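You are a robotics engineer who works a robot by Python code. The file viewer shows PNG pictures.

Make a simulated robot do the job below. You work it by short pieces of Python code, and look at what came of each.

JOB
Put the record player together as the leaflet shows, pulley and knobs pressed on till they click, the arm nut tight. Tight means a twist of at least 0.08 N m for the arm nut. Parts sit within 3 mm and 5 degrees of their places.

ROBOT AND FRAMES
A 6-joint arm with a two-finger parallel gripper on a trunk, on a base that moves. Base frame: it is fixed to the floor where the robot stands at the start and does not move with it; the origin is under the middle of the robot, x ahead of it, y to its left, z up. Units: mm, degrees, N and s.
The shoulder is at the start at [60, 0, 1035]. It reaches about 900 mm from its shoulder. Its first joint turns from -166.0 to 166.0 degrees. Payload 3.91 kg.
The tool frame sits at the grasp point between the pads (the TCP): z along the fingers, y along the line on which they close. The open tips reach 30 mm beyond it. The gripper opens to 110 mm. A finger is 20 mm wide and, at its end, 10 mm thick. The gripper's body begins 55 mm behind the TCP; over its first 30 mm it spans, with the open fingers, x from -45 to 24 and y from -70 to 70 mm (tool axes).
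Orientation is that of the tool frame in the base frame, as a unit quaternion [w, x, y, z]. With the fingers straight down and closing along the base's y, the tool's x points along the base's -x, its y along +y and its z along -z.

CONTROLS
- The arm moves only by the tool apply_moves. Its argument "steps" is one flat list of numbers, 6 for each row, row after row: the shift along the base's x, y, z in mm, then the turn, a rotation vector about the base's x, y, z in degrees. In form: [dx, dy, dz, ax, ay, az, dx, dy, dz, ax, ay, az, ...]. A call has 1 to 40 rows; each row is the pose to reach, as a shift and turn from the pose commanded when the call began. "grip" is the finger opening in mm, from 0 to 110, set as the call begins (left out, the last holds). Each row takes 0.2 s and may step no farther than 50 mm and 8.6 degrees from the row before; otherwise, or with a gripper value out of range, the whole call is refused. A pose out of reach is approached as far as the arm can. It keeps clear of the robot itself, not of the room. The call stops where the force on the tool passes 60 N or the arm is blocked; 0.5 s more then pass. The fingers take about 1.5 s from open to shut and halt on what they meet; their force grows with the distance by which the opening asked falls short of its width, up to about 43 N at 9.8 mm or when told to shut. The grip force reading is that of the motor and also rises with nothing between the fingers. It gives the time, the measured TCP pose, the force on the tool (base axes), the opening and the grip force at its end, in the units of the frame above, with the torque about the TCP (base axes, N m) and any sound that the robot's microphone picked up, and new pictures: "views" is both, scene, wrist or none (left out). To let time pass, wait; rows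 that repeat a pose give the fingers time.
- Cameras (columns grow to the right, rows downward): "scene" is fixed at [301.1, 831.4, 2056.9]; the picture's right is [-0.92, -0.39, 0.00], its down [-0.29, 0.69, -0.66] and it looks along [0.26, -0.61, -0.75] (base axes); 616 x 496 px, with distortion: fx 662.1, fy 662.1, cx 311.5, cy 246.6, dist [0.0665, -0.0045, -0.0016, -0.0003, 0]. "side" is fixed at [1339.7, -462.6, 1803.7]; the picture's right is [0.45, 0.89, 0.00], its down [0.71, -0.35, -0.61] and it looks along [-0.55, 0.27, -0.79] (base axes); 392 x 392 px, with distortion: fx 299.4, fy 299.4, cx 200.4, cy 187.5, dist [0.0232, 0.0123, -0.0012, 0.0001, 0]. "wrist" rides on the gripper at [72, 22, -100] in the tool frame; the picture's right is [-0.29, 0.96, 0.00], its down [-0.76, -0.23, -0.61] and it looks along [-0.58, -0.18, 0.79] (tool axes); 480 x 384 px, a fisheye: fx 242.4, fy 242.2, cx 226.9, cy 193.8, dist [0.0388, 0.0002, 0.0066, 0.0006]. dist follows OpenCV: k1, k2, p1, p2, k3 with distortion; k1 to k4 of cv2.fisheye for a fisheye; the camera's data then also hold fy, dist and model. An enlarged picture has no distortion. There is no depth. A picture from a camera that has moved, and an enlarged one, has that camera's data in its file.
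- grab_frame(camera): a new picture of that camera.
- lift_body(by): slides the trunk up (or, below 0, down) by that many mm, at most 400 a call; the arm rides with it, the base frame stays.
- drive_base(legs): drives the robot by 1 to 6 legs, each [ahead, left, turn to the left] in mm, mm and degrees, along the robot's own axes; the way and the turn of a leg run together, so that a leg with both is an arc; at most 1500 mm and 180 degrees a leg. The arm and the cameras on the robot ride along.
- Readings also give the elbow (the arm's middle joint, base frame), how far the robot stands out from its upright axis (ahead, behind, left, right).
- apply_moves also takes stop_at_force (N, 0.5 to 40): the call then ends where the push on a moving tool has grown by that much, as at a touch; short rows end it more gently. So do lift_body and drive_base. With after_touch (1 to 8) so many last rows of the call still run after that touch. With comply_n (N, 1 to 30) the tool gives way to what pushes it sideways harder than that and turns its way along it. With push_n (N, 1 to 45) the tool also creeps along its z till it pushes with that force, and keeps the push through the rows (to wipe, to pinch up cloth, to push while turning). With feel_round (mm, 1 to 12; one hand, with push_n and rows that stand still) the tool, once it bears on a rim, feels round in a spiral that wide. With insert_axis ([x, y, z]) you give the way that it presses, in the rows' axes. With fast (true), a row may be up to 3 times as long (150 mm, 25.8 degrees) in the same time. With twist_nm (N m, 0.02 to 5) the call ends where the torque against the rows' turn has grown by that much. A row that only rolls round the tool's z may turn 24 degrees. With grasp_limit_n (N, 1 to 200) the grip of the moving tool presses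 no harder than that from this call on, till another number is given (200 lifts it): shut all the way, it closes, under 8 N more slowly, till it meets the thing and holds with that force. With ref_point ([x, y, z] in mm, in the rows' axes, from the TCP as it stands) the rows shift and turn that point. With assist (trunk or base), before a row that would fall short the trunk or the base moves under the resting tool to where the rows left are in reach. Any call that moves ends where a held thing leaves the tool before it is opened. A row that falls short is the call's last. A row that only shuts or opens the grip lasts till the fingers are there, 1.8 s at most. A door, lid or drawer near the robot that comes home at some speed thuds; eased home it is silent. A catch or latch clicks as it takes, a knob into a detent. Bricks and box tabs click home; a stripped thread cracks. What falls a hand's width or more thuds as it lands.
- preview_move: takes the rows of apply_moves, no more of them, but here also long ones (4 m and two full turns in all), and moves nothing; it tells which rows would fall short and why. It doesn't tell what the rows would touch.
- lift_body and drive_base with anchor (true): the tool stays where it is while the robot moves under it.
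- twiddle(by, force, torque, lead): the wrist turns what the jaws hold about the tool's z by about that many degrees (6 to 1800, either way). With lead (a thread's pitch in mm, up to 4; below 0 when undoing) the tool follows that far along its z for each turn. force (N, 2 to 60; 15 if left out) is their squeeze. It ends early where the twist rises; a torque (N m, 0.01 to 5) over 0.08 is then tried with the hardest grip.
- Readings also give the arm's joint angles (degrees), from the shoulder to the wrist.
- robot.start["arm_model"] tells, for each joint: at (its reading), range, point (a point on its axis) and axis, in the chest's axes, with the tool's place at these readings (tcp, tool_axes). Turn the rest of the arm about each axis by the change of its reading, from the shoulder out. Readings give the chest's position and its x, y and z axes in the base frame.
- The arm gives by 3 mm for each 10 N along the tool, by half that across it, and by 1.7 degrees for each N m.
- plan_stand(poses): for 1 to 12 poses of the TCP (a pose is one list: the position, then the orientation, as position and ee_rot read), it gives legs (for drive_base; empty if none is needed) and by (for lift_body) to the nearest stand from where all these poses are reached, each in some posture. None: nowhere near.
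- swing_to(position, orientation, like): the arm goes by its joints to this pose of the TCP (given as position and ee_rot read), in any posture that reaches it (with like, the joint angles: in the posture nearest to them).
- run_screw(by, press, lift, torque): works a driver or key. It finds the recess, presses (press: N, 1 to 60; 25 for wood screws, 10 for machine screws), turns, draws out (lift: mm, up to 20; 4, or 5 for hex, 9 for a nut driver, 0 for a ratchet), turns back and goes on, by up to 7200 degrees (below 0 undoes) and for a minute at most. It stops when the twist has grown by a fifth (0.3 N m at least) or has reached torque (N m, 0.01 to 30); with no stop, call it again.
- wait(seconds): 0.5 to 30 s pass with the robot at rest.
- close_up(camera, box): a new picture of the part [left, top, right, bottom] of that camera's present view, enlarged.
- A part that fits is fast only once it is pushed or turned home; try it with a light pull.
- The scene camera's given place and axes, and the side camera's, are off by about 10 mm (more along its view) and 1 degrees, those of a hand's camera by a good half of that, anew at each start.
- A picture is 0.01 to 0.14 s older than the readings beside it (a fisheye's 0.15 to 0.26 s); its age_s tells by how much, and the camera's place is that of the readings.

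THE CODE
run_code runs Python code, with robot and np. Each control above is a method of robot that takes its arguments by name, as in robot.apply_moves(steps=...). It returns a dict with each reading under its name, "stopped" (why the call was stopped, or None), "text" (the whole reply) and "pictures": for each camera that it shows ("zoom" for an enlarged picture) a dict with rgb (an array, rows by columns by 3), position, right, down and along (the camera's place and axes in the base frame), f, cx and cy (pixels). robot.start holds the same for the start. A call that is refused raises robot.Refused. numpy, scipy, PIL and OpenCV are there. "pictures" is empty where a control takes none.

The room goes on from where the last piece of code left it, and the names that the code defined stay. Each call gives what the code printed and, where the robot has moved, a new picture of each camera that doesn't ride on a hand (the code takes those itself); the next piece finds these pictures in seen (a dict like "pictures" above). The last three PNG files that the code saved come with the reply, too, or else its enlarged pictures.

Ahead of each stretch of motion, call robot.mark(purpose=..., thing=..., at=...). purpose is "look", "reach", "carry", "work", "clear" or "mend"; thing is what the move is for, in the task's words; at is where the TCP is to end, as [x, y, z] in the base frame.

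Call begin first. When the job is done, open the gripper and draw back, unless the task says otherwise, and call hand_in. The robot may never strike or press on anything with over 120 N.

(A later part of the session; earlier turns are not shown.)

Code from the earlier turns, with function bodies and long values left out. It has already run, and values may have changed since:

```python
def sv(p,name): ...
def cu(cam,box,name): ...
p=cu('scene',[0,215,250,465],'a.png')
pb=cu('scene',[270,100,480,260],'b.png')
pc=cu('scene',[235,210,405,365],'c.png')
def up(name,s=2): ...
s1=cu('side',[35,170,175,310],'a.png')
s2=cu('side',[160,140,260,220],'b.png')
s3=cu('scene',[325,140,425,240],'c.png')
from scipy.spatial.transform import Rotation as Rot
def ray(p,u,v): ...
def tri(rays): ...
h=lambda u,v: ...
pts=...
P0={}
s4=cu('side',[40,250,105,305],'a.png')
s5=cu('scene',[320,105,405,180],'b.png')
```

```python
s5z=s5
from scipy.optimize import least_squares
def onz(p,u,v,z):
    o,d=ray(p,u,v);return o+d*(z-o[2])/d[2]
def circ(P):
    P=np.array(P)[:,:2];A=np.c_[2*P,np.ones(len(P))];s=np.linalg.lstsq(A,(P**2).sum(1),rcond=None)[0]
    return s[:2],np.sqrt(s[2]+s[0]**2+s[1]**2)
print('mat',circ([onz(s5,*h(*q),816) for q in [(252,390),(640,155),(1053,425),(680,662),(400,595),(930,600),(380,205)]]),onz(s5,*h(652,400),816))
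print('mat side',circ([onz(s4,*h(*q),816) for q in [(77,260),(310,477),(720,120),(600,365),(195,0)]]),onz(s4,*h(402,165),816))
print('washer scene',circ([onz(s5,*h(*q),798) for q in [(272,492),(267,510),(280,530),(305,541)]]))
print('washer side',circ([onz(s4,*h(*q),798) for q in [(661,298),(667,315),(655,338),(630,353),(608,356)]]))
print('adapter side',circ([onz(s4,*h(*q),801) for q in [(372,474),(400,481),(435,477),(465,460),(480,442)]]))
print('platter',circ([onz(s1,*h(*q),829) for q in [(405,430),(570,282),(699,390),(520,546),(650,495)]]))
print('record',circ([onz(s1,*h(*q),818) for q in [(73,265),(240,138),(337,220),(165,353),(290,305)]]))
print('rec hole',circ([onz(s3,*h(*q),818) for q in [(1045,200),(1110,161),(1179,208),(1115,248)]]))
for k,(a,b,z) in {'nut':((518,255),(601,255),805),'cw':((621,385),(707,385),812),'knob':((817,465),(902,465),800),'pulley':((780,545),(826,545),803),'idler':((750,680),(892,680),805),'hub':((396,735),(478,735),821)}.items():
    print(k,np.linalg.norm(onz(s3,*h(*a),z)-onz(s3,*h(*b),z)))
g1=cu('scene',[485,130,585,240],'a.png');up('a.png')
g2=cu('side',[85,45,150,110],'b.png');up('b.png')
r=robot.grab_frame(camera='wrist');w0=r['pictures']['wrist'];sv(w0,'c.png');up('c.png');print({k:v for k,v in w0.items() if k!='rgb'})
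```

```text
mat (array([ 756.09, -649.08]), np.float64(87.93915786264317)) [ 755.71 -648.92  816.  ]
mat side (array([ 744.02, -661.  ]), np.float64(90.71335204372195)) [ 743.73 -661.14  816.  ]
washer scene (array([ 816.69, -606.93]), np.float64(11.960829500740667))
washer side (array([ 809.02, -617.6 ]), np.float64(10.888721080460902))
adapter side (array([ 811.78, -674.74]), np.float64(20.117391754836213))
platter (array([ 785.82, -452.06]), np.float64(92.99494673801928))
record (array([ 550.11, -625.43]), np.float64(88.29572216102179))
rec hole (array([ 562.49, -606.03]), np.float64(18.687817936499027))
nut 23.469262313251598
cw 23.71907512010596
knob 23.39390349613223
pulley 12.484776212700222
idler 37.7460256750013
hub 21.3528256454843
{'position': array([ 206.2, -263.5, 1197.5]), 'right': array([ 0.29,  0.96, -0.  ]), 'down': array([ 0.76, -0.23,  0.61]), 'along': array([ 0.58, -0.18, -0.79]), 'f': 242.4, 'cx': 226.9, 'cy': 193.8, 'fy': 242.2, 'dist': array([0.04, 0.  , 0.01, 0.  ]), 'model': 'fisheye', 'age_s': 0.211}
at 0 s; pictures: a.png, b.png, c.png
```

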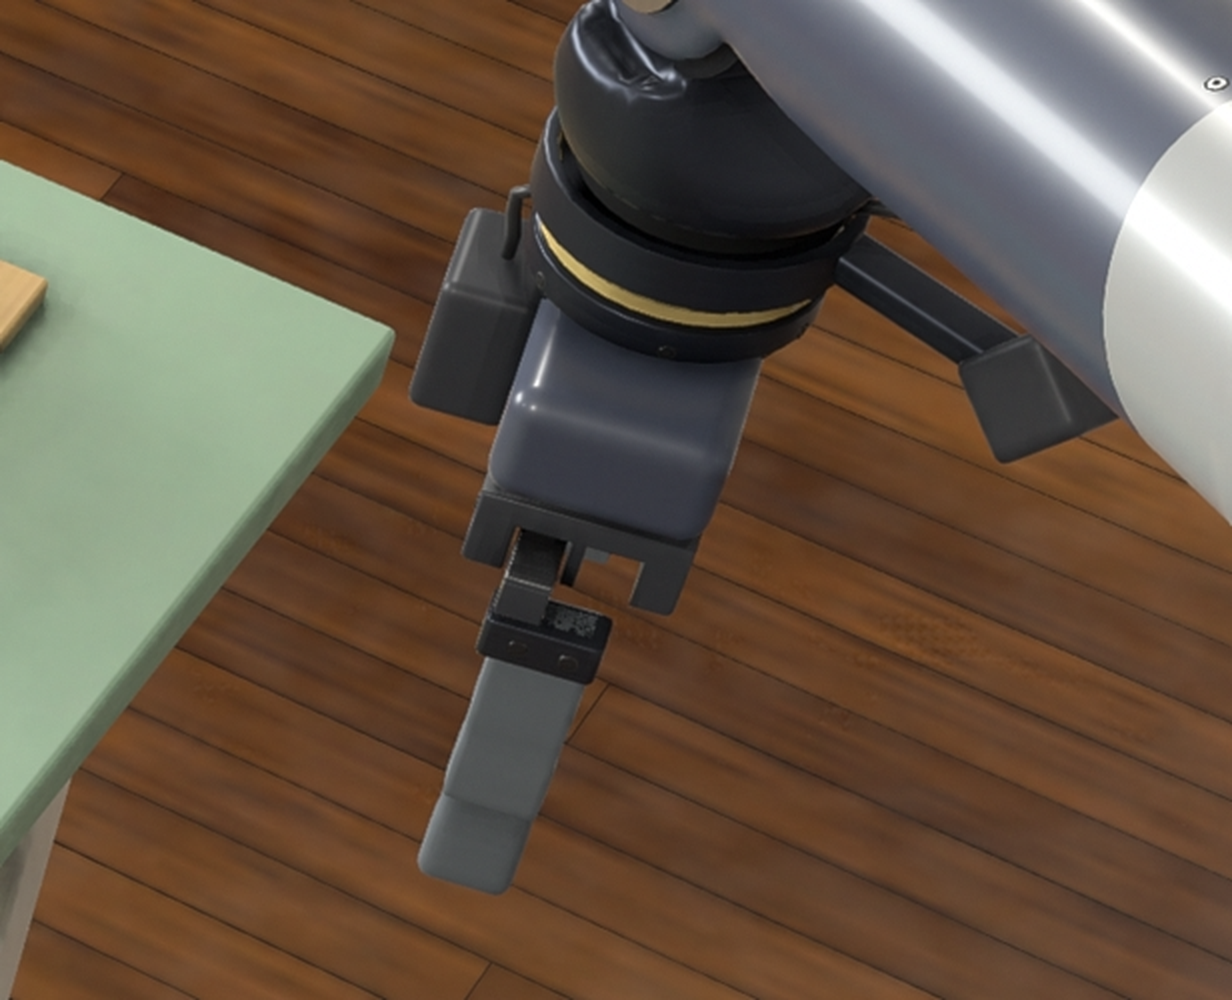

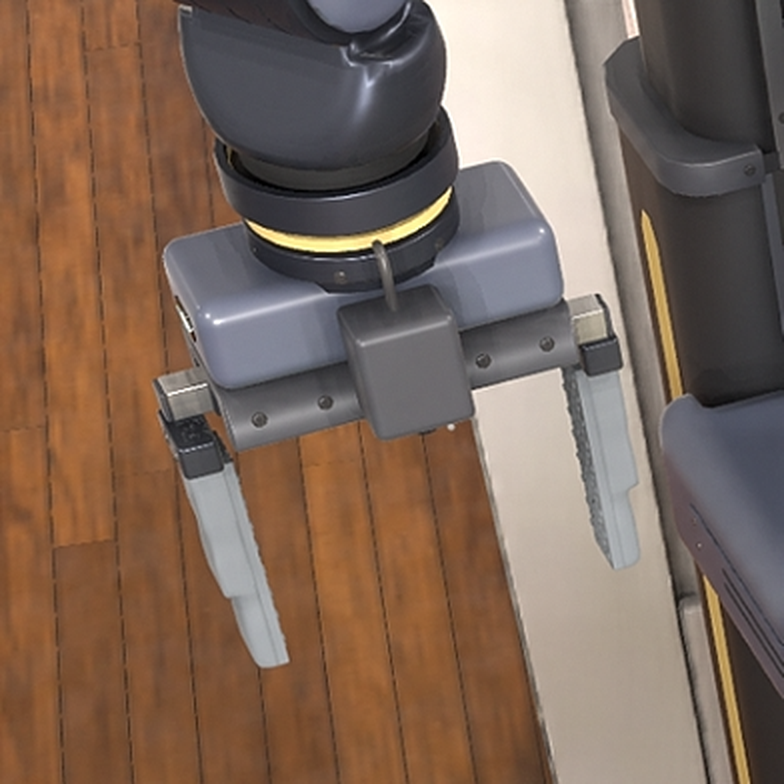

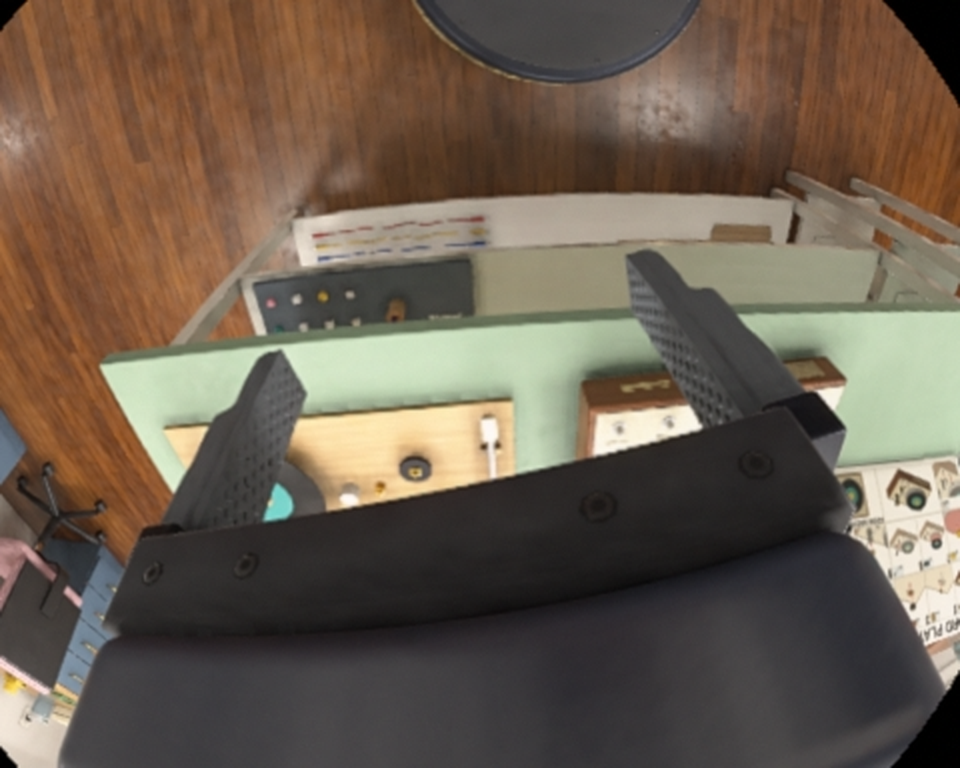

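```python
A1=cu('scene',[230,40,530,280],'a.png');up('a.png')
A2=cu('side',[0,160,232,392],'b.png');up('b.png')
A3=cu('scene',[280,140,370,215],'c.png');up('c.png')
```

```text
at 0 s; pictures: a.png, b.png, c.png
```

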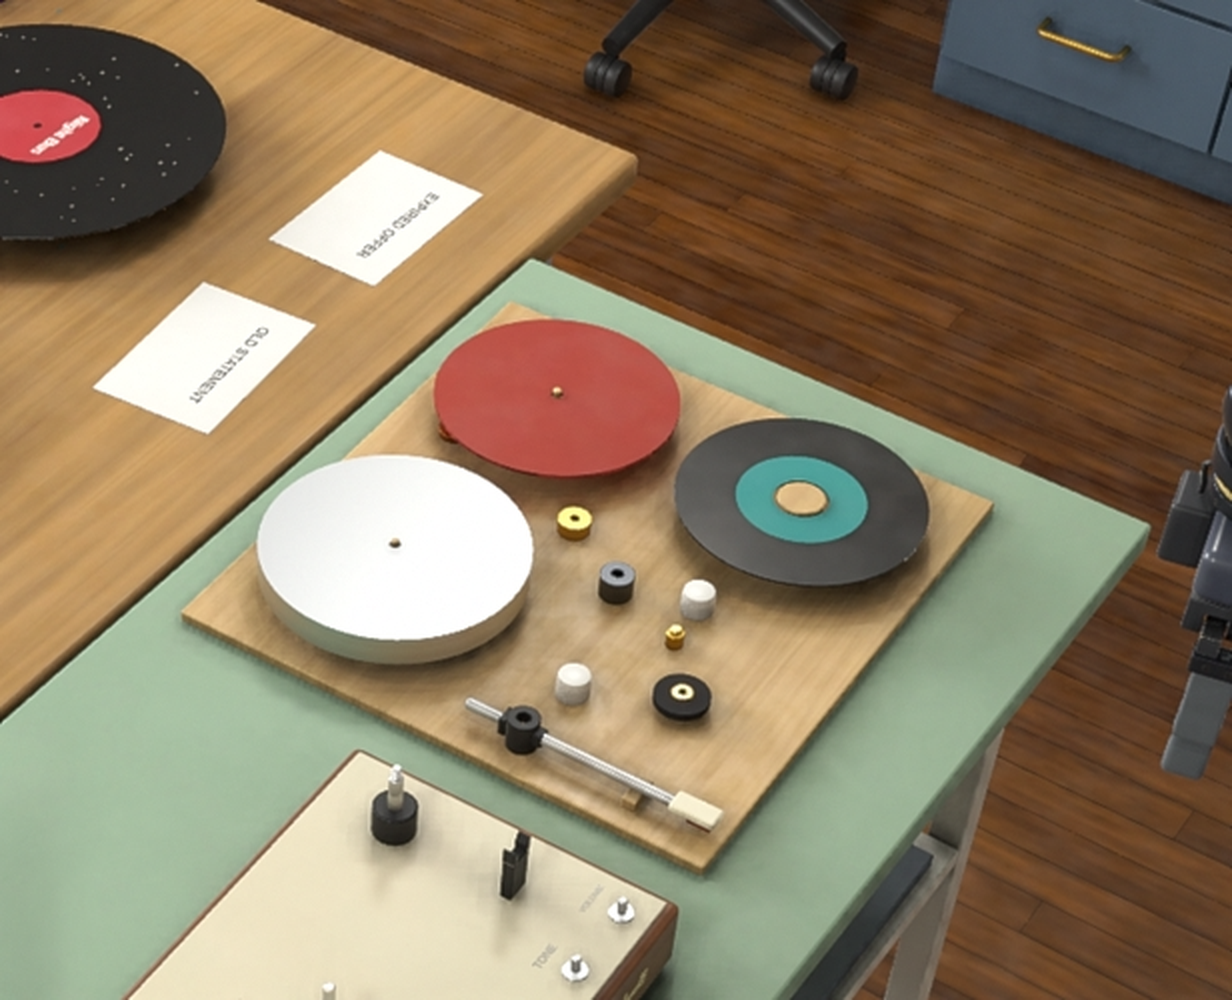

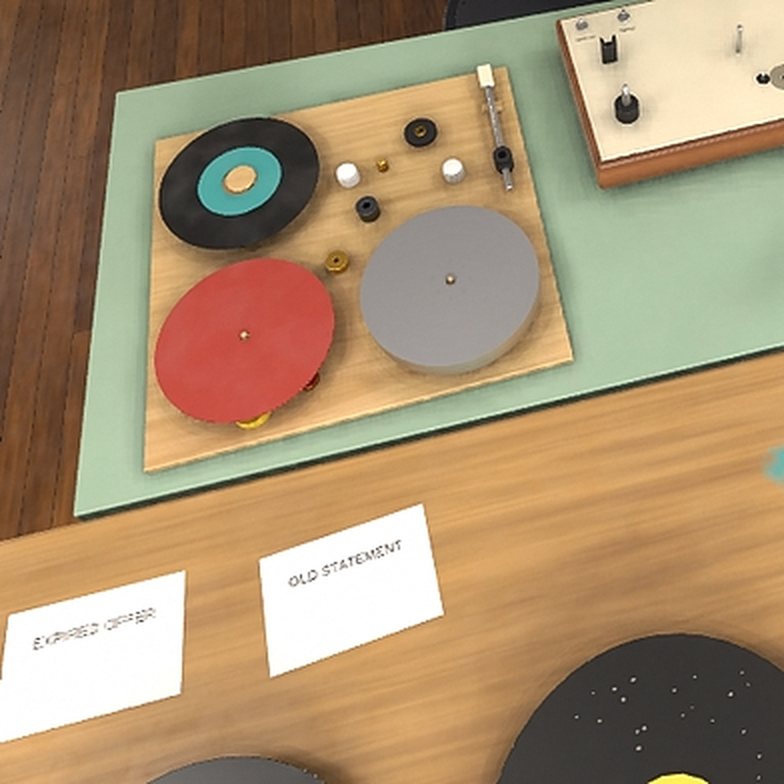

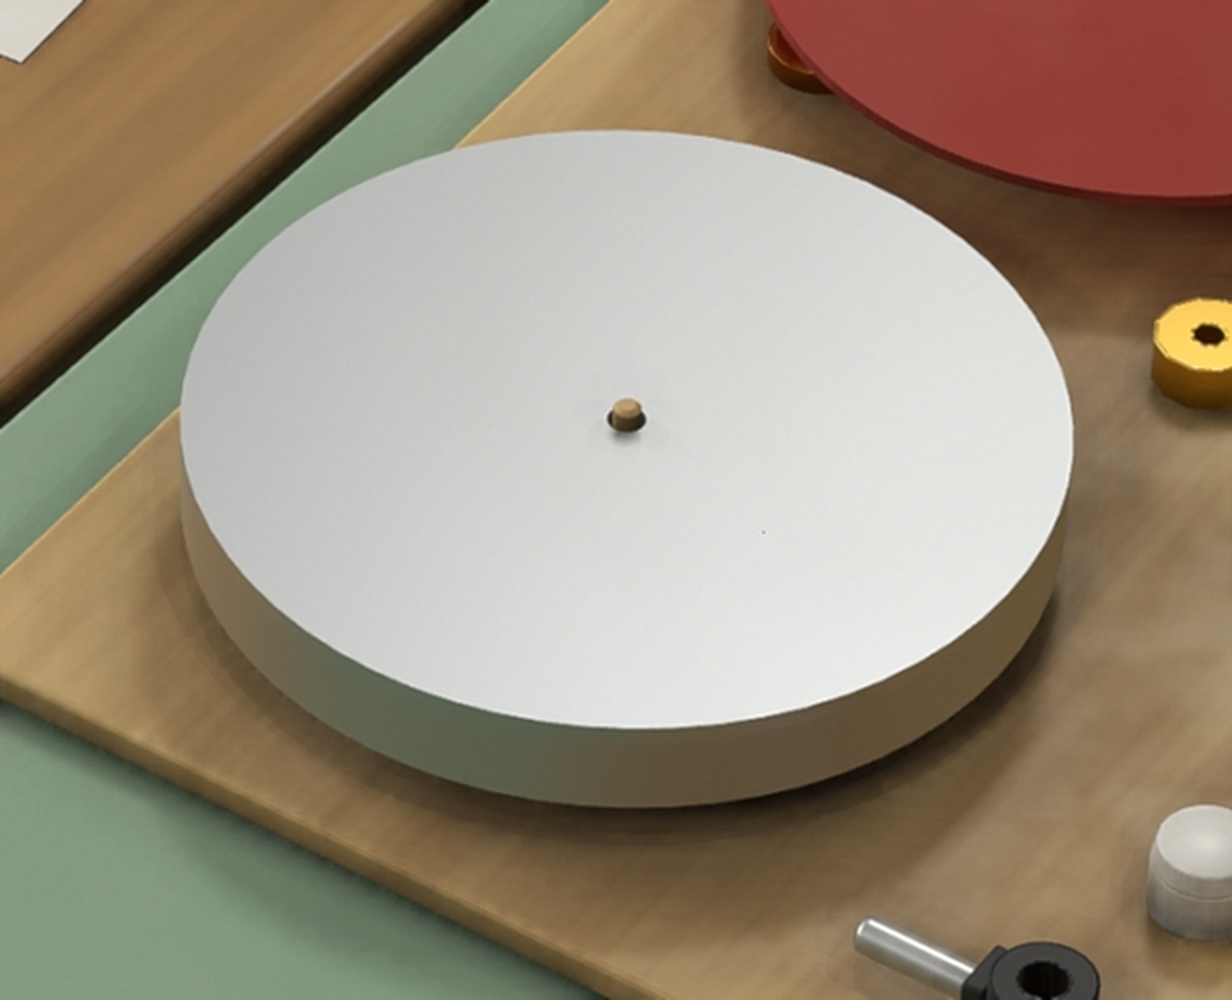

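```python
pts.update({
'tabc1':((A1,h(530,260)),(A2,h(75,514))),
'tabc2':((A1,h(1149,524)),(A2,h(117,93))),
'pa1':((A1,h(315,325)),(A2,h(260,559))),
'pa2':((A1,h(208,433)),(A2,h(422,504))),
'pa3':((A1,h(94,386)),(A2,h(443,614))),
'pa4':((A1,h(205,283)),(A2,h(271,677))),
'pa5':((A1,h(374,285)),(A2,h(185,571))),
'pa6':((A1,h(270,238)),(A2,h(181,693))),
'pa7':((A1,h(482,194)),(A2,h(8,614))),
})
pts['boardc3']=((A1,h(993,504)),(s1,h(68,176)))
pts['boardc4']=((s5,h(503,97)),(s4,h(43,645)))
pts['record']=((s3,h(1112,203)),(s1,h(207,238)))
known=[(g1,h(418,870),(287.5,-219.9,1070.4)),(g1,h(510,893),(267.5,-219.9,1070.4)),
(g2,h(257,668),(287.5,-349.9,1070.4)),(g2,h(289,662),(287.5,-339.9,1070.4)),(g2,h(615,569),(287.5,-229.9,1070.4)),(g2,h(641,563),(287.5,-219.9,1070.4))]
def camname(p): return 'scene' if p['position'][2]>2000 else 'side'
def camRT(p,c):
    R=np.array([p['right'],p['down'],p['along']]).T
    U,_,Vt=np.linalg.svd(R);R=U@Vt
    return Rot.from_rotvec(c[3:]).as_matrix()@R,np.array(p['position'])+c[:3]
def projf(p,c,X):
    R,t=camRT(p,c);x=R.T@(np.array(X)-t);return np.array([p['cx']+p['f']*x[0]/x[2],p['cy']+p['f']*x[1]/x[2]])
names=list(pts)
levels=[['boardc1','boardc2','boardc3','boardc4'],['pl1','pl2','pl3','pl4'],['tabc1','tabc2'],['pa%d'%i for i in range(1,8)],['vol','tone'],['knobA','knobB']]
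def res(x):
    C={'scene':x[:6],'side':x[6:12]};X=dict(zip(names,x[12:].reshape(-1,3)));o=[]
    for k in names:
        for p,uv in pts[k]:
            d=np.linalg.norm(X[k]-p['position'])
            o+=list((projf(p,C[camname(p)],X[k])-uv)*d/p['f']/0.8)
    for p,uv,Xk in known:
        o+=list((projf(p,C[camname(p)],Xk)-uv)*1500/p['f']/1.0)
    for L in levels:
        z=np.array([X[k][2] for k in L]);o+=list((z-z.mean())/0.5)
    for c in C.values(): o+=list(c[:3]/10)+list(c[3:]/0.015)
    return np.array(o)
x0=np.r_[np.zeros(12),np.concatenate([tri([ray(p,*uv) for p,uv in pts[k]])[0] for k in names])]
sol=least_squares(res,x0,loss='soft_l1',x_scale=np.r_[[10]*3,[.01]*3,[10]*3,[.01]*3,[10]*(3*len(names))])
CF={'scene':sol.x[:6],'side':sol.x[6:12]};print(CF['scene'][:3],np.degrees(CF['scene'][3:]),CF['side'][:3],np.degrees(CF['side'][3:]),np.sqrt(np.mean(sol.fun**2)))
P1=dict(zip(names,sol.x[12:].reshape(-1,3)))
for k in names: print(k,P1[k])
def rayc(p,u,v):
    R,t=camRT(p,CF[camname(p)]);d=R@np.array([(u-p['cx'])/p['f'],(v-p['cy'])/p['f'],1]);return t,d/np.linalg.norm(d)
def onzc(p,u,v,z):
    o,d=rayc(p,u,v);return o+d*(z-o[2])/d[2]
def onplane(p,u,v,ax,val):
    o,d=rayc(p,u,v);return o+d*(val-o[ax])/d[ax]
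T0=np.array([277.5,-284.9,1100.4])
print('gripper (offset from TCP, base axes)')
for n,q,xv in [('railL',(240,452),15),('railR',(578,365),15),('bodyLbot',(228,390),20),('bodyRbot',(563,305),20),('bodyLtop',(205,318),20),('bodyRtop',(552,228),20),('stepL',(228,597),10),('stepL2',(222,590),10),('stepR',(638,487),10),('stepR2',(630,490),10),('blockL',(188,477),11),('blockR',(622,367),11),('sliderR',(610,305),15),('sliderL',(163,385),15),('box1',(378,438),45),('box2',(474,417),45)]:
    print(n,onplane(g2,*h(*q),0,T0[0]+xv)-T0)
```

```text
[  0.25 -11.99   3.26] [-0.46  0.55  0.55] [-5.58 -2.76 -7.22] [ 0.19  0.01 -0.01] 0.4479268911483169
platter [ 793.99 -450.94  847.28]
record [ 563.54 -619.5   836.  ]
mat [ 754.73 -655.43  837.09]
nut [ 702.48 -551.34  822.96]
cw [ 655.18 -503.68  829.1 ]
knobA [ 600.71 -511.34  828.48]
knobB [ 648.72 -402.36  828.59]
pulley [ 603.38 -472.25  825.9 ]
idler [ 580.37 -418.98  825.24]
armhub [ 661.97 -346.32  835.74]
armtail [ 701.81 -354.08  825.12]
armhead [ 540.01 -323.5   829.33]
boardc1 [ 912.36 -369.36  809.73]
boardc2 [ 524.21 -293.29  809.86]
boardc3 [ 445.69 -700.89  809.85]
boardc4 [ 833.83 -774.86  810.08]
spindle [665.07 -44.83 904.97]
spindle0 [664.83 -44.02 859.74]
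motor [715.47 -38.49 871.21]
idlerpin [725.16 -14.3  875.88]
post [ 691.86 -203.2   912.72]
vol [ 546.45 -196.11  872.66]
tone [ 555.78 -144.51  872.75]
pl1 [ 735.73 -254.3   859.09]
pl2 [ 524.49 -215.11  859.22]
pl3 [577.06  74.61 859.48]
pl4 [788.66  35.25 859.04]
tabc1 [ 842.97 -841.84  802.38]
tabc2 [ 342.32 -733.52  802.11]
pa1 [ 959.86 -696.13  805.2 ]
pa2 [ 979.07 -549.99  805.19]
pa3 [1076.92 -562.86  805.33]
pa4 [1057.63 -709.16  805.02]
pa5 [ 939.43 -759.02  805.17]
pa6 [1035.74 -779.91  805.26]
pa7 [ 906.89 -903.85  805.28]
gripper (offset from TCP, base axes)
railL [ 15.   -52.81  48.68]
railR [15.   55.85 48.21]
bodyLbot [ 20.   -51.89  72.45]
bodyRbot [20.   53.65 72.14]
bodyLtop [ 20.   -52.71  96.4 ]
bodyRtop [20.   54.83 97.35]
stepL [ 10.   -68.08  -1.88]
stepL2 [ 10.   -69.26   1.09]
stepR [10.   68.94 -2.51]
stepR2 [10.   66.12 -2.8 ]
blockL [ 11.   -69.58  42.51]
blockR [11.   70.62 41.18]
sliderR [15.   69.44 65.21]
sliderL [ 15.   -69.41  76.2 ]
box1 [ 45.   -15.62  60.28]
box2 [45.   14.31 58.9 ]
at 0 s; pictures: none, as the robot has not moved
```

```python
B1=cu('scene',[260,200,616,496],'a.png');up('a.png')
r=robot.close_up(camera='wrist',box=[100,20,420,200]);B2=list(r['pictures'].values())[0];sv(B2,'b.png');up('b.png');print(B2['rgb'].shape,{k:v for k,v in B2.items() if k!='rgb'})
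B3=cu('side',[225,110,392,277],'c.png');up('c.png')
print(w0['position'],w0['right'],w0['dist'])
print(robot.start['position'],robot.start['ee_rot'],robot.start['joint angles'],type(robot.start['position']))
```

```text
(480, 480, 3) {'position': array([ 206.2, -263.5, 1197.5]), 'right': array([ 0.29,  0.96, -0.  ]), 'down': array([ 0.76, -0.23,  0.61]), 'along': array([ 0.58, -0.18, -0.79]), 'f': 252.4, 'cx': 173.0, 'cy': 374.0, 'age_s': 0.211}
[ 206.2 -263.5 1197.5] [ 0.29  0.96 -0.  ] [0.04 0.   0.01 0.  ]
[277.5, -284.9, 1100.4] [0.0, 0.001, 1.0, 0.0] [52.7, 10.1, 0.0, 91.0, 0.0, 78.9, -52.7] <class 'list'>
at 0 s; pictures: a.png, b.png, c.png
```

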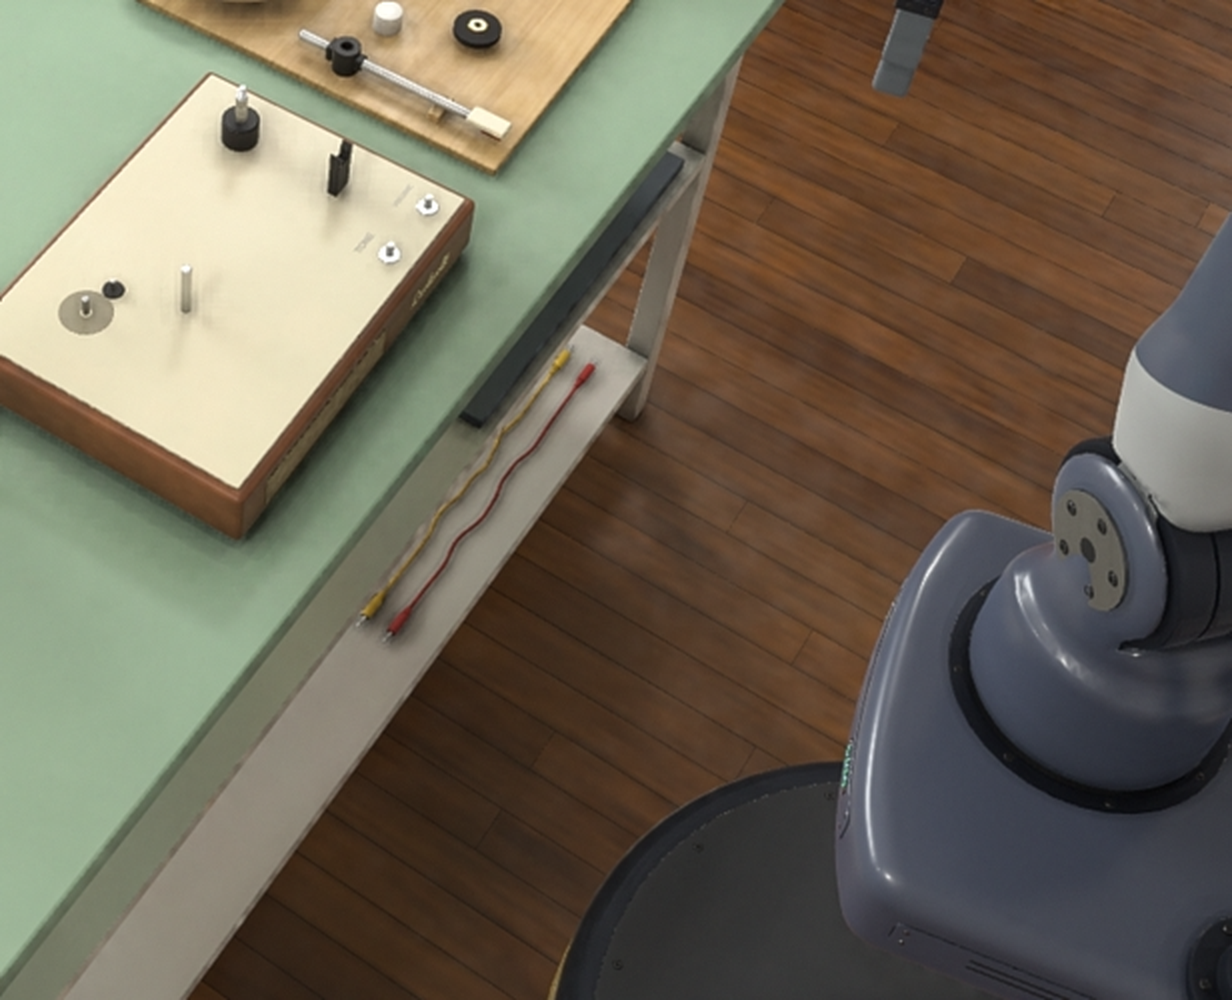

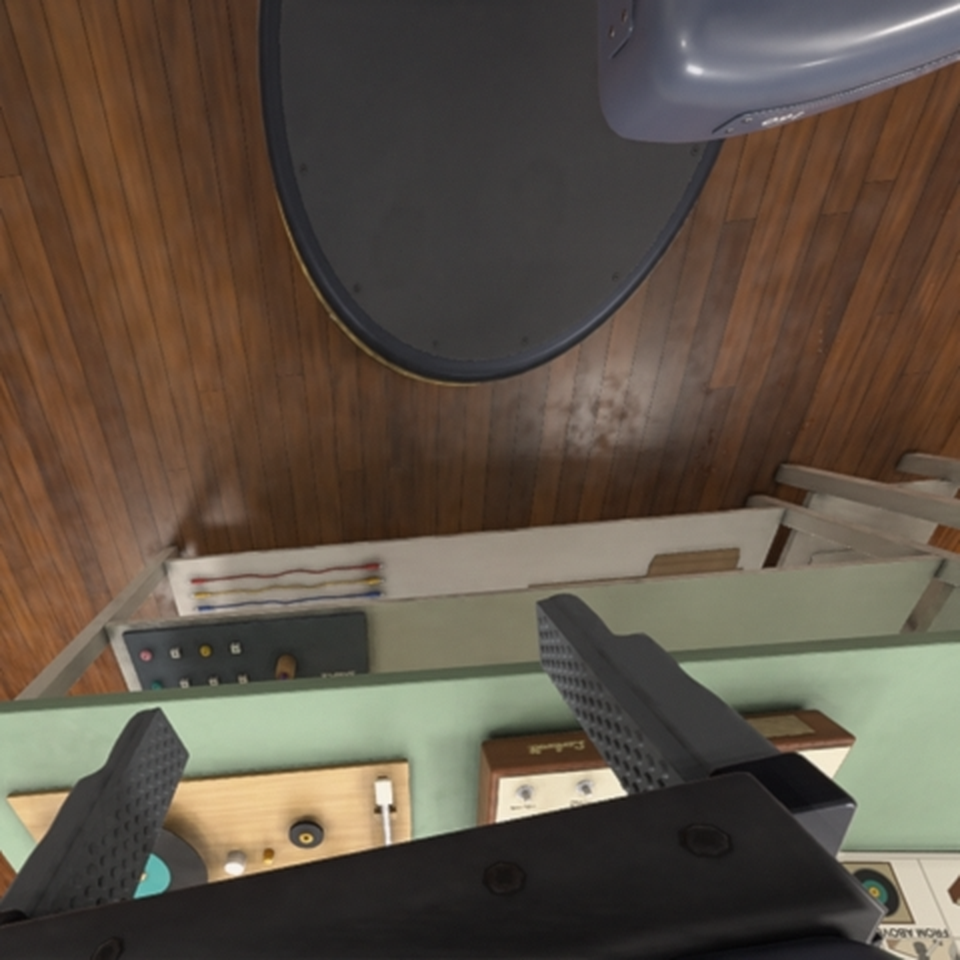

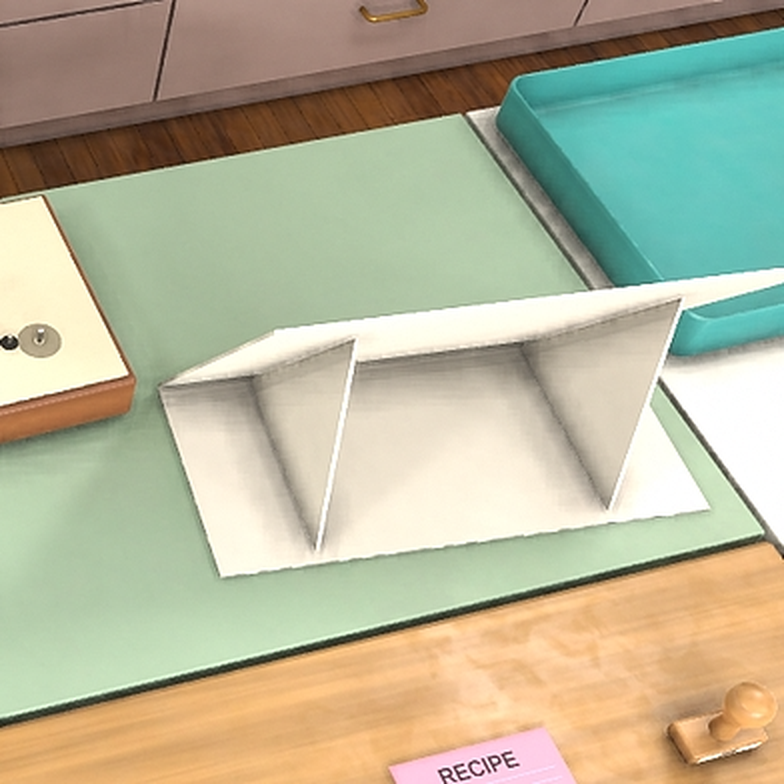

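```python
print('foot',onzc(B1,*h(637,420),0))
e=[onzc(B1,*h(*q),802) for q in [(775,0),(450,410),(0,975)]];print(e)
TH=np.arctan2(-(e[2][0]-P1['tabc2'][0]),e[2][1]-P1['tabc2'][1]);print('table heading',np.degrees(TH))
U=np.array([np.cos(TH),np.sin(TH),0]);V=np.array([-np.sin(TH),np.cos(TH),0]);Z=np.array([0,0,1.])
RT=np.c_[U,V,Z]
toT=lambda X:RT.T@np.array(X,float); frT=lambda *X:RT@np.array(X,float).ravel()
for k in names: print(k,toT(P1[k]))
print('edge',[toT(q) for q in e],'foot',toT(onzc(B1,*h(637,420),0)))
for z in (100,150,200): print('shelf',z,toT(onzc(B1,*h(645,362),z)),toT(onzc(B1,*h(190,1000),z)))
print('leaflet',toT(onzc(p,481,229,803)),toT(onzc(p,174,490,803)),toT(tri([rayc(p,362,5),rayc(B3,*h(275,329))])[0]),toT(onzc(B3,*h(220,576),803)))
print('washer',toT(circ([onzc(s5,*h(*q),816) for q in [(272,492),(267,510),(280,530),(305,541)]])[0].tolist()+[0]),toT(circ([onzc(s4,*h(*q),816) for q in [(661,298),(667,315),(655,338),(630,353),(608,356)]])[0].tolist()+[0]))
AM=robot.start['arm_model'];JI=[0,1,3,4,5,6]
q_at=np.array(AM['at'])[JI];JP=np.array(AM['point'])[JI];JA=np.array(AM['axis'])[JI];JR=np.array(AM['range'])[JI]
JA=JA/np.linalg.norm(JA,axis=1)[:,None]
def fk(q,base=(0,0,0,1035.5)):
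    R=Rot.from_euler('z',base[2],degrees=True).as_matrix();t=np.array([base[0],base[1],base[3]],float);pts_=[]
    for i in range(6):
        pts_.append(R@JP[i]+t)
        Ri=Rot.from_rotvec(JA[i]*np.radians(q[i]-q_at[i])).as_matrix()
        t=t+R@(JP[i]-Ri@JP[i]);R=R@Ri
    return R@np.array(AM['tcp'])+t,R@np.array(AM['tool_axes']).T,pts_
def ik(pos,R,base,q0):
    def f(q):
        p_,R_,_=fk(q,base);return np.r_[p_-pos,200*Rot.from_matrix(R_@R.T).as_rotvec()]
    s=least_squares(f,np.clip(q0,JR[:,0]+.01,JR[:,1]-.01),bounds=(JR[:,0],JR[:,1]))
    return s.x,np.linalg.norm(s.fun)
for q3 in (2,10,20,30,40,60):
    q=q_at.copy();q[2]=q3;_,_,pp=fk(q);print(q3,np.linalg.norm(pp[4]-pp[1]))
```

```text
foot [ 404.54 -725.15    0.  ]
[array([ 376.64, -566.96,  802.  ]), array([483.6 , -79.97, 802.  ]), array([588.44, 392.86, 802.  ])]
table heading -12.325984975536732
platter [ 871.95 -271.05  847.28]
record [ 682.8  -484.92  836.  ]
mat [ 877.25 -479.21  837.09]
nut [ 803.98 -388.67  822.96]
cw [ 747.6 -352.2  829.1]
knobA [ 696.02 -371.31  828.48]
knobB [ 719.66 -254.6   828.59]
pulley [ 690.28 -332.55  825.9 ]
idler [ 656.43 -285.43  825.24]
armhub [ 720.64 -197.02  835.74]
armtail [ 761.22 -196.1   825.12]
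armhead [ 596.62 -200.77  829.33]
boardc1 [ 970.18 -166.08  809.73]
boardc2 [ 574.74 -174.63  809.86]
boardc3 [ 585.04 -589.59  809.85]
boardc4 [ 980.02 -578.99  810.08]
spindle [659.31  98.18 904.97]
spindle0 [658.91  98.92 859.74]
motor [707.19 115.13 871.21]
idlerpin [711.49 140.83 875.88]
post [719.29 -50.83 912.72]
vol [575.72 -74.94 872.66]
tone [573.81 -22.54 872.75]
pl1 [773.05 -91.38 859.09]
pl2 [558.32 -98.19 859.22]
pl3 [547.83 196.08 859.48]
pl4 [762.95 202.8  859.04]
tabc1 [1003.25 -642.48  802.38]
tabc2 [ 491.01 -643.53  802.11]
pa1 [1086.34 -475.18  805.2 ]
pa2 [1073.91 -328.31  805.19]
pa3 [1172.25 -319.99  805.33]
pa4 [1184.64 -467.04  805.02]
pa5 [1079.81 -540.98  805.17]
pa6 [1178.36 -540.83  805.26]
pa7 [1078.94 -689.42  805.28]
edge [array([ 488.99, -473.48,  802.  ]), array([489.52,  25.1 , 802.  ]), array([491.01, 509.42, 802.  ])] foot [ 550.02 -622.08    0.  ]
shelf 100 [ 558.65 -622.94  100.  ] [550.12 230.58 100.  ]
shelf 150 [ 547.45 -584.99  150.  ] [539.14 246.76 150.  ]
shelf 200 [ 536.25 -547.04  200.  ] [528.15 262.94 200.  ]
leaflet [745.28 243.06 803.  ] [789.43 658.47 803.  ] [ 892.84  229.08 1066.31] [932.85 225.13 803.  ]
washer [ 927.73 -426.45    0.  ] [ 928.86 -424.55    0.  ]
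2 698.7389218352947
10 692.009186093252
20 678.8694009666955
30 660.5724096328554
40 637.2582708569005
60 576.330284253015
at 0 s; pictures: none, as the robot has not moved
```

```python
import pickle,time
ST={'r':robot.start}
def upd(r):
    if 'position' in r: ST['r']=r
    return r
def pose(r=None):
    r=r or ST['r'];w,x,y,z=r['ee_rot'];return np.array(r['position'],float),Rot.from_quat([x,y,z,w]).as_matrix()
def basenow(r=None):
    r=r or ST['r'];b=r['robot x, y, heading'];c=r['chest position'];return (c[0],c[1],b[2],c[2])
def qnow(): return np.array(ST['r']['joint angles'])[JI]
def show(r):
    p_,R_=pose(r)
    print('t',r['time_s'],'stop',r['stopped'],'| T',toT(p_),'zT',RT.T@R_[:,2],'F',toT(r['contact_force']),'M',toT(r['moment']),'gap',r['finger_gap'],'gf',r['grip_force'],'q',r['joint angles'])
    ex=[l for l in r['text'].split('\n') if l.split(':')[0] not in ('time_s','position','ee_rot','contact_force','moment','finger_gap','grip_force','joint angles','elbow','trunk travel left (down, up)','robot x, y, heading','stands out','chest position','chest axes')]
    if ex: print('   ',ex)
def Rdown(yaw=0,pitch=0):
    # fingers down, closing along v at yaw 0; pitch>0 points the fingers away from the camera side (forward)
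    R0=np.array([[-1,0,0],[0,1,0],[0,0,-1.]])
    return RT@Rot.from_euler('z',yaw,degrees=True).as_matrix()@Rot.from_euler('y',-pitch,degrees=True).as_matrix()@R0
def Rside(yaw=0,down=0,roll=0):
    # fingers level along u at yaw 0, closing axis upright, pitched down by 'down'
    R0=np.array([[0,0,1],[1,0,0],[0,1,0.]])
    return RT@Rot.from_euler('z',yaw,degrees=True).as_matrix()@Rot.from_euler('y',down,degrees=True).as_matrix()@Rot.from_euler('x',roll,degrees=True).as_matrix()@R0
goal=frT(218,-360,0);print(goal)
l1=np.array([45,-65.]);th=np.degrees(TH)
d1=Rot.from_euler('z',th/2,degrees=True).apply([*l1,0])+np.array([0,-1.2,0])
l2=toT(goal-d1);print(l2)
robot.mark(purpose='reach',thing='pulley',at=list(goal+RT@np.array([277.5,-284.9,1100.4])))
r=upd(robot.drive_base(legs=[[45,-65,th],[float(l2[0]),float(l2[1]),0]]));show(r);print(r['text']);print(toT([*r['robot x, y, heading'][:2],0]))
```

```text
[ 136.12 -398.24    0.  ]
[ 166.03 -299.03    0.  ]
t 3.1 stop None | T [ 492.28 -646.62 1099.5 ] zT [-0.  0. -1.] F [-0.19 -0.55  0.5 ] M [-0.01  0.01  0.01] gap 110.0 gf 0.0 q [52.7, 10.1, 0.0, 91.0, 0.0, 78.9, -52.7]
time_s: 3.1
position: [342.9, -736.8, 1099.5]
ee_rot: [0.0, 0.109, 0.994, 0.001]
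contact_force: [-0.3, -0.5, 0.5]
moment: [-0.01, 0.01, 0.01]
finger_gap: 110.0
grip_force: 0.0
joint angles: [52.7, 10.1, 0.0, 91.0, 0.0, 78.9, -52.7]
elbow: [206.4, -441.0, 1400.0]
trunk travel left (down, up): [-475.0, 115.0]
robot x, y, heading: [133.8, -402.9, -12.5]
stands out: [331.0, 296.0, 296.0, 355.0]
chest position: [135.3, -398.4, 1035.1]
chest axes: [[0.9761, -0.2172, 0.0001], [0.2172, 0.9761, -0.0002], [0.0, 0.0002, 1.0]]
[ 216.72 -365.05    0.  ]
at 3 s; pictures: scene, side
```

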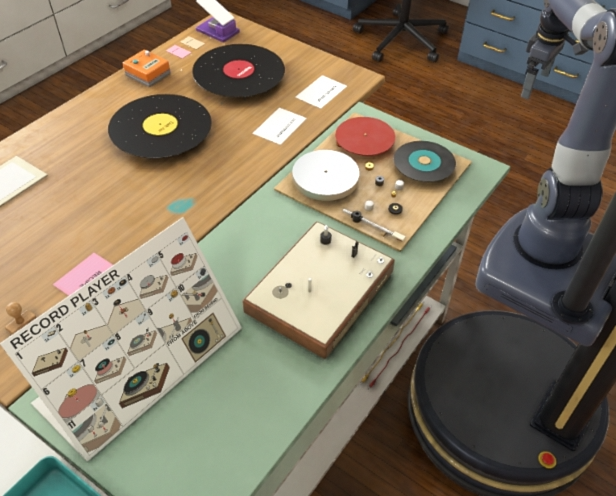

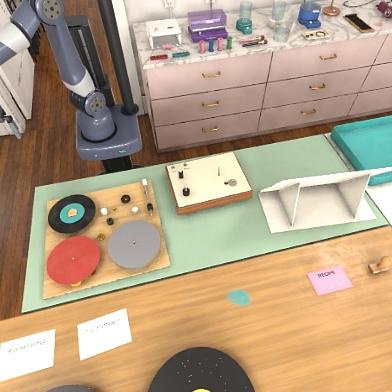

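```python
from scipy.spatial.transform import Slerp
def plan(wps,v=42,w=7.5,rnd=25,start=None,nmin=2,ease=True):
    """wps: list of (pos_base,R). Returns list of (pos,R) rows, corners rounded, eased."""
    p0,R0=start or pose()
    Ps=[p0]+[np.array(a,float) for a,b in wps];Rs=[R0]
    for a,b in wps: Rs.append(Rs[-1] if b is None else b)
    seg=[max(np.linalg.norm(Ps[i+1]-Ps[i])/v,np.degrees(Rot.from_matrix(Rs[i+1]@Rs[i].T).magnitude())/w,1e-3) for i in range(len(wps))]
    S=np.r_[0,np.cumsum(seg)];sl=Slerp(S,Rot.from_matrix(np.array(Rs)));Ps=np.array(Ps)
    lin=lambda s:np.array([np.interp(s,S,Ps[:,k]) for k in range(3)])
    T=S[-1];a=min(1.5,T) if ease else 0
    n=max(nmin,int(np.ceil(T+a)))
    ts=np.arange(1,n+1)/n*(T+a);out=[]
    for t in ts:
        if a==0: s=t
        elif t<a: s=t*t/(2*a)
        elif t>T: s=T-(T+a-t)**2/(2*a)
        else: s=t-a/2
        s=min(max(s,0),T);hw=min(rnd/v,s,T-s)
        pp=np.mean([lin(s+d) for d in np.linspace(-hw,hw,7)],axis=0)
        out.append((pp,sl(s).as_matrix()))
    return out
def torows(path,start=None):
    p0,R0=start or pose();rows=[]
    for p_,R_ in path: rows+=list(p_-p0)+list(np.degrees(Rot.from_matrix(R_@R0.T).as_rotvec()))
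    return [float(x) for x in rows]
def check(path,base=None,q0=None,verbose=True):
    base=base or basenow();q=qnow() if q0 is None else q0;Q=[];E=[]
    for p_,R_ in path:
        q,e=ik(p_,R_,base,q);Q.append(q);E.append(e)
    Q=np.array(Q)
    if verbose: print('rows',len(path),'ik err',round(max(E),1),'qmin',Q.min(0).round(),'qmax',Q.max(0).round(),'end',Q[-1].round(),'maxstep',np.abs(np.diff(Q,axis=0)).max().round() if len(Q)>1 else 0)
    return Q,max(E)
def run(path,**kw):
    r=None
    for i in range(0,len(path),40):
        r=upd(robot.apply_moves(steps=torows(path[i:i+40]),**kw))
        if r['stopped']: break
    show(r);return r
def go(wps,v=42,w=7.5,rnd=25,hold=0,**kw):
    path=plan(wps,v,w,rnd);path+= [path[-1]]*hold
    Q,e=check(path,verbose=False)
    assert e<3,('ik',e)
    return run(path,**kw)
PICS={}
def wz(name,box=None,s=2,cam='wrist',fn=None):
    r=robot.grab_frame(camera=cam) if box is None else robot.close_up(camera=cam,box=[int(b) for b in box])
    p=dict(list(r['pictures'].values())[0]);p['cam']=cam;p['tcp']=pose();PICS[name]=p
    if fn: sv(p,fn);up(fn,s)
    return p
robot.mark(purpose='reach',thing='pulley',at=list(frT(690,-332.5,842)))
r=go([(frT(670,-350,990),Rdown()),(frT(690,-332.5,930),Rdown())],grip=30)
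wz('p1',fn='a.png');wz('p1z',[150,90,310,250],fn='b.png')
print(PICS['p1z']['rgb'].shape,{k:v for k,v in PICS['p1z'].items() if k!='rgb'})
```

```text
t 6.5 stop None | T [ 689.79 -333.02  930.9 ] zT [-0.  0. -1.] F [-0.74  0.56  0.9 ] M [ 0.01 -0.02  0.03] gap 30.4 gf 0.0 q [-4.1, 31.3, 0.0, 95.7, 0.0, 53.0, 4.2]
    ["joints allow a turn about the tool's z of: [160.0, -170.0]"]
(480, 480, 3) {'position': array([ 538.8, -435. , 1029.7]), 'right': array([0.49, 0.87, 0.  ]), 'down': array([ 0.69, -0.39,  0.61]), 'along': array([ 0.53, -0.3 , -0.79]), 'f': 663.7, 'cx': 229.7, 'cy': 314.9, 'age_s': 0.2, 'cam': 'wrist', 'tcp': (array([ 602.8, -472.6,  930.9]), array([[-0.98,  0.22,  0.  ],
       [ 0.22,  0.98,  0.  ],
       [ 0.  ,  0.  , -1.  ]]))}
at 7 s; pictures: scene, side, a.png, b.png
```

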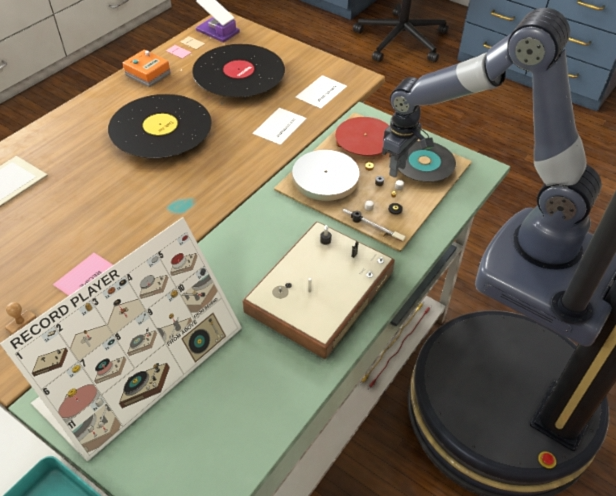

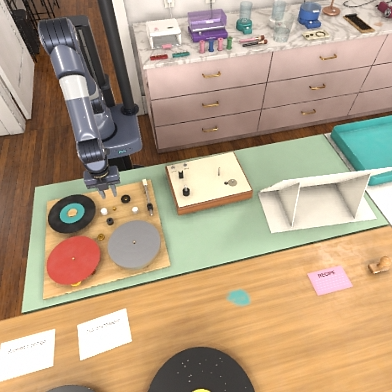

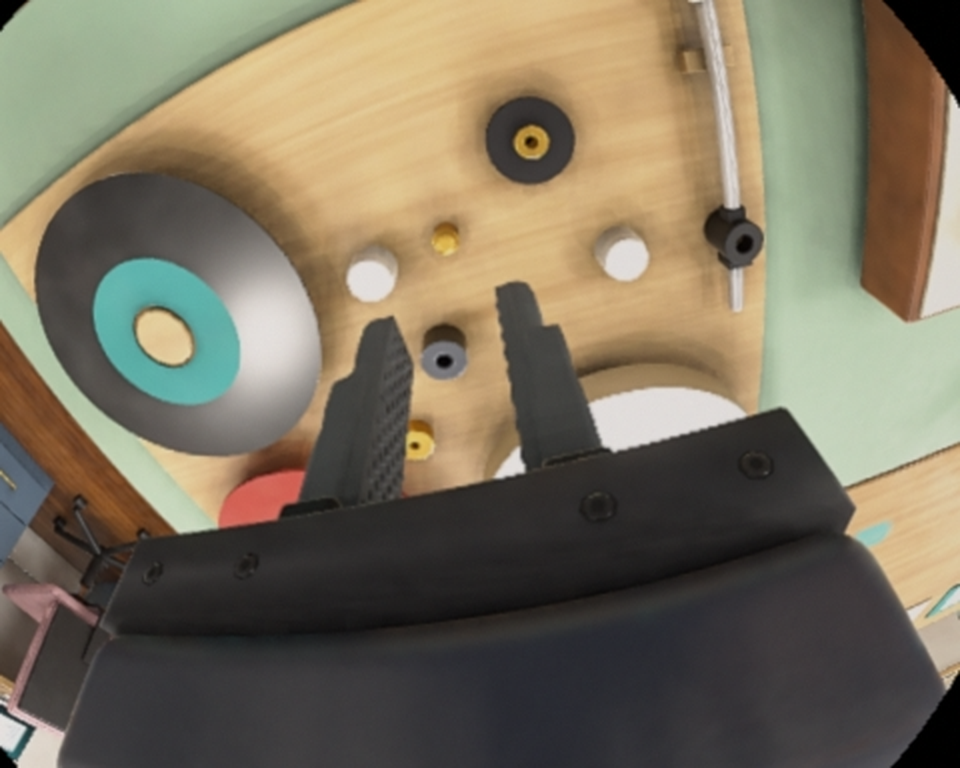

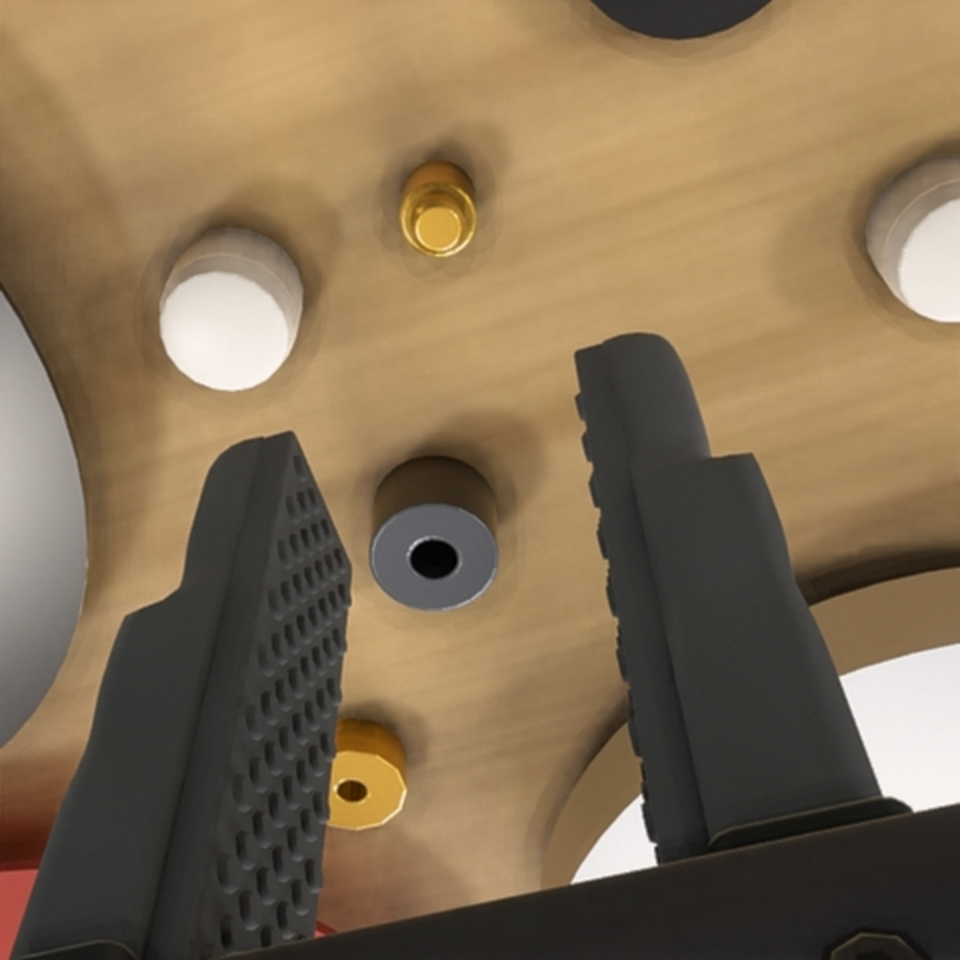

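```python
wz('p1b',[235,20,395,180],fn='a.png');wz('p1c',[10,80,180,250],fn='b.png')
wz('p1s',[365,115,445,195],cam='scene',fn='c.png')
wz('p1t',[70,160,135,225],cam='side',fn='d.png')
for k in ('p1','p1z','p1b','p1c'):
    q=PICS[k];P_,R_=q['tcp'];print(R_.T@(q['position']-P_),[np.round(R_.T@q[a],4).tolist() for a in ('right','down','along')])
```

```text
[ 70.69  22.89 -98.74] [[-0.2903, 0.957, -0.0004], [-0.758, -0.2302, -0.6102], [-0.584, -0.1768, 0.7923]]
[ 70.69  22.89 -98.74] [[-0.2903, 0.957, -0.0004], [-0.758, -0.2302, -0.6102], [-0.584, -0.1768, 0.7923]]
[ 70.69  22.89 -98.74] [[-0.2903, 0.957, -0.0004], [-0.758, -0.2302, -0.6102], [-0.584, -0.1768, 0.7923]]
[ 70.69  22.89 -98.74] [[-0.2903, 0.957, -0.0004], [-0.758, -0.2302, -0.6102], [-0.584, -0.1768, 0.7923]]
at 7 s; pictures: b.png, c.png, d.png
```

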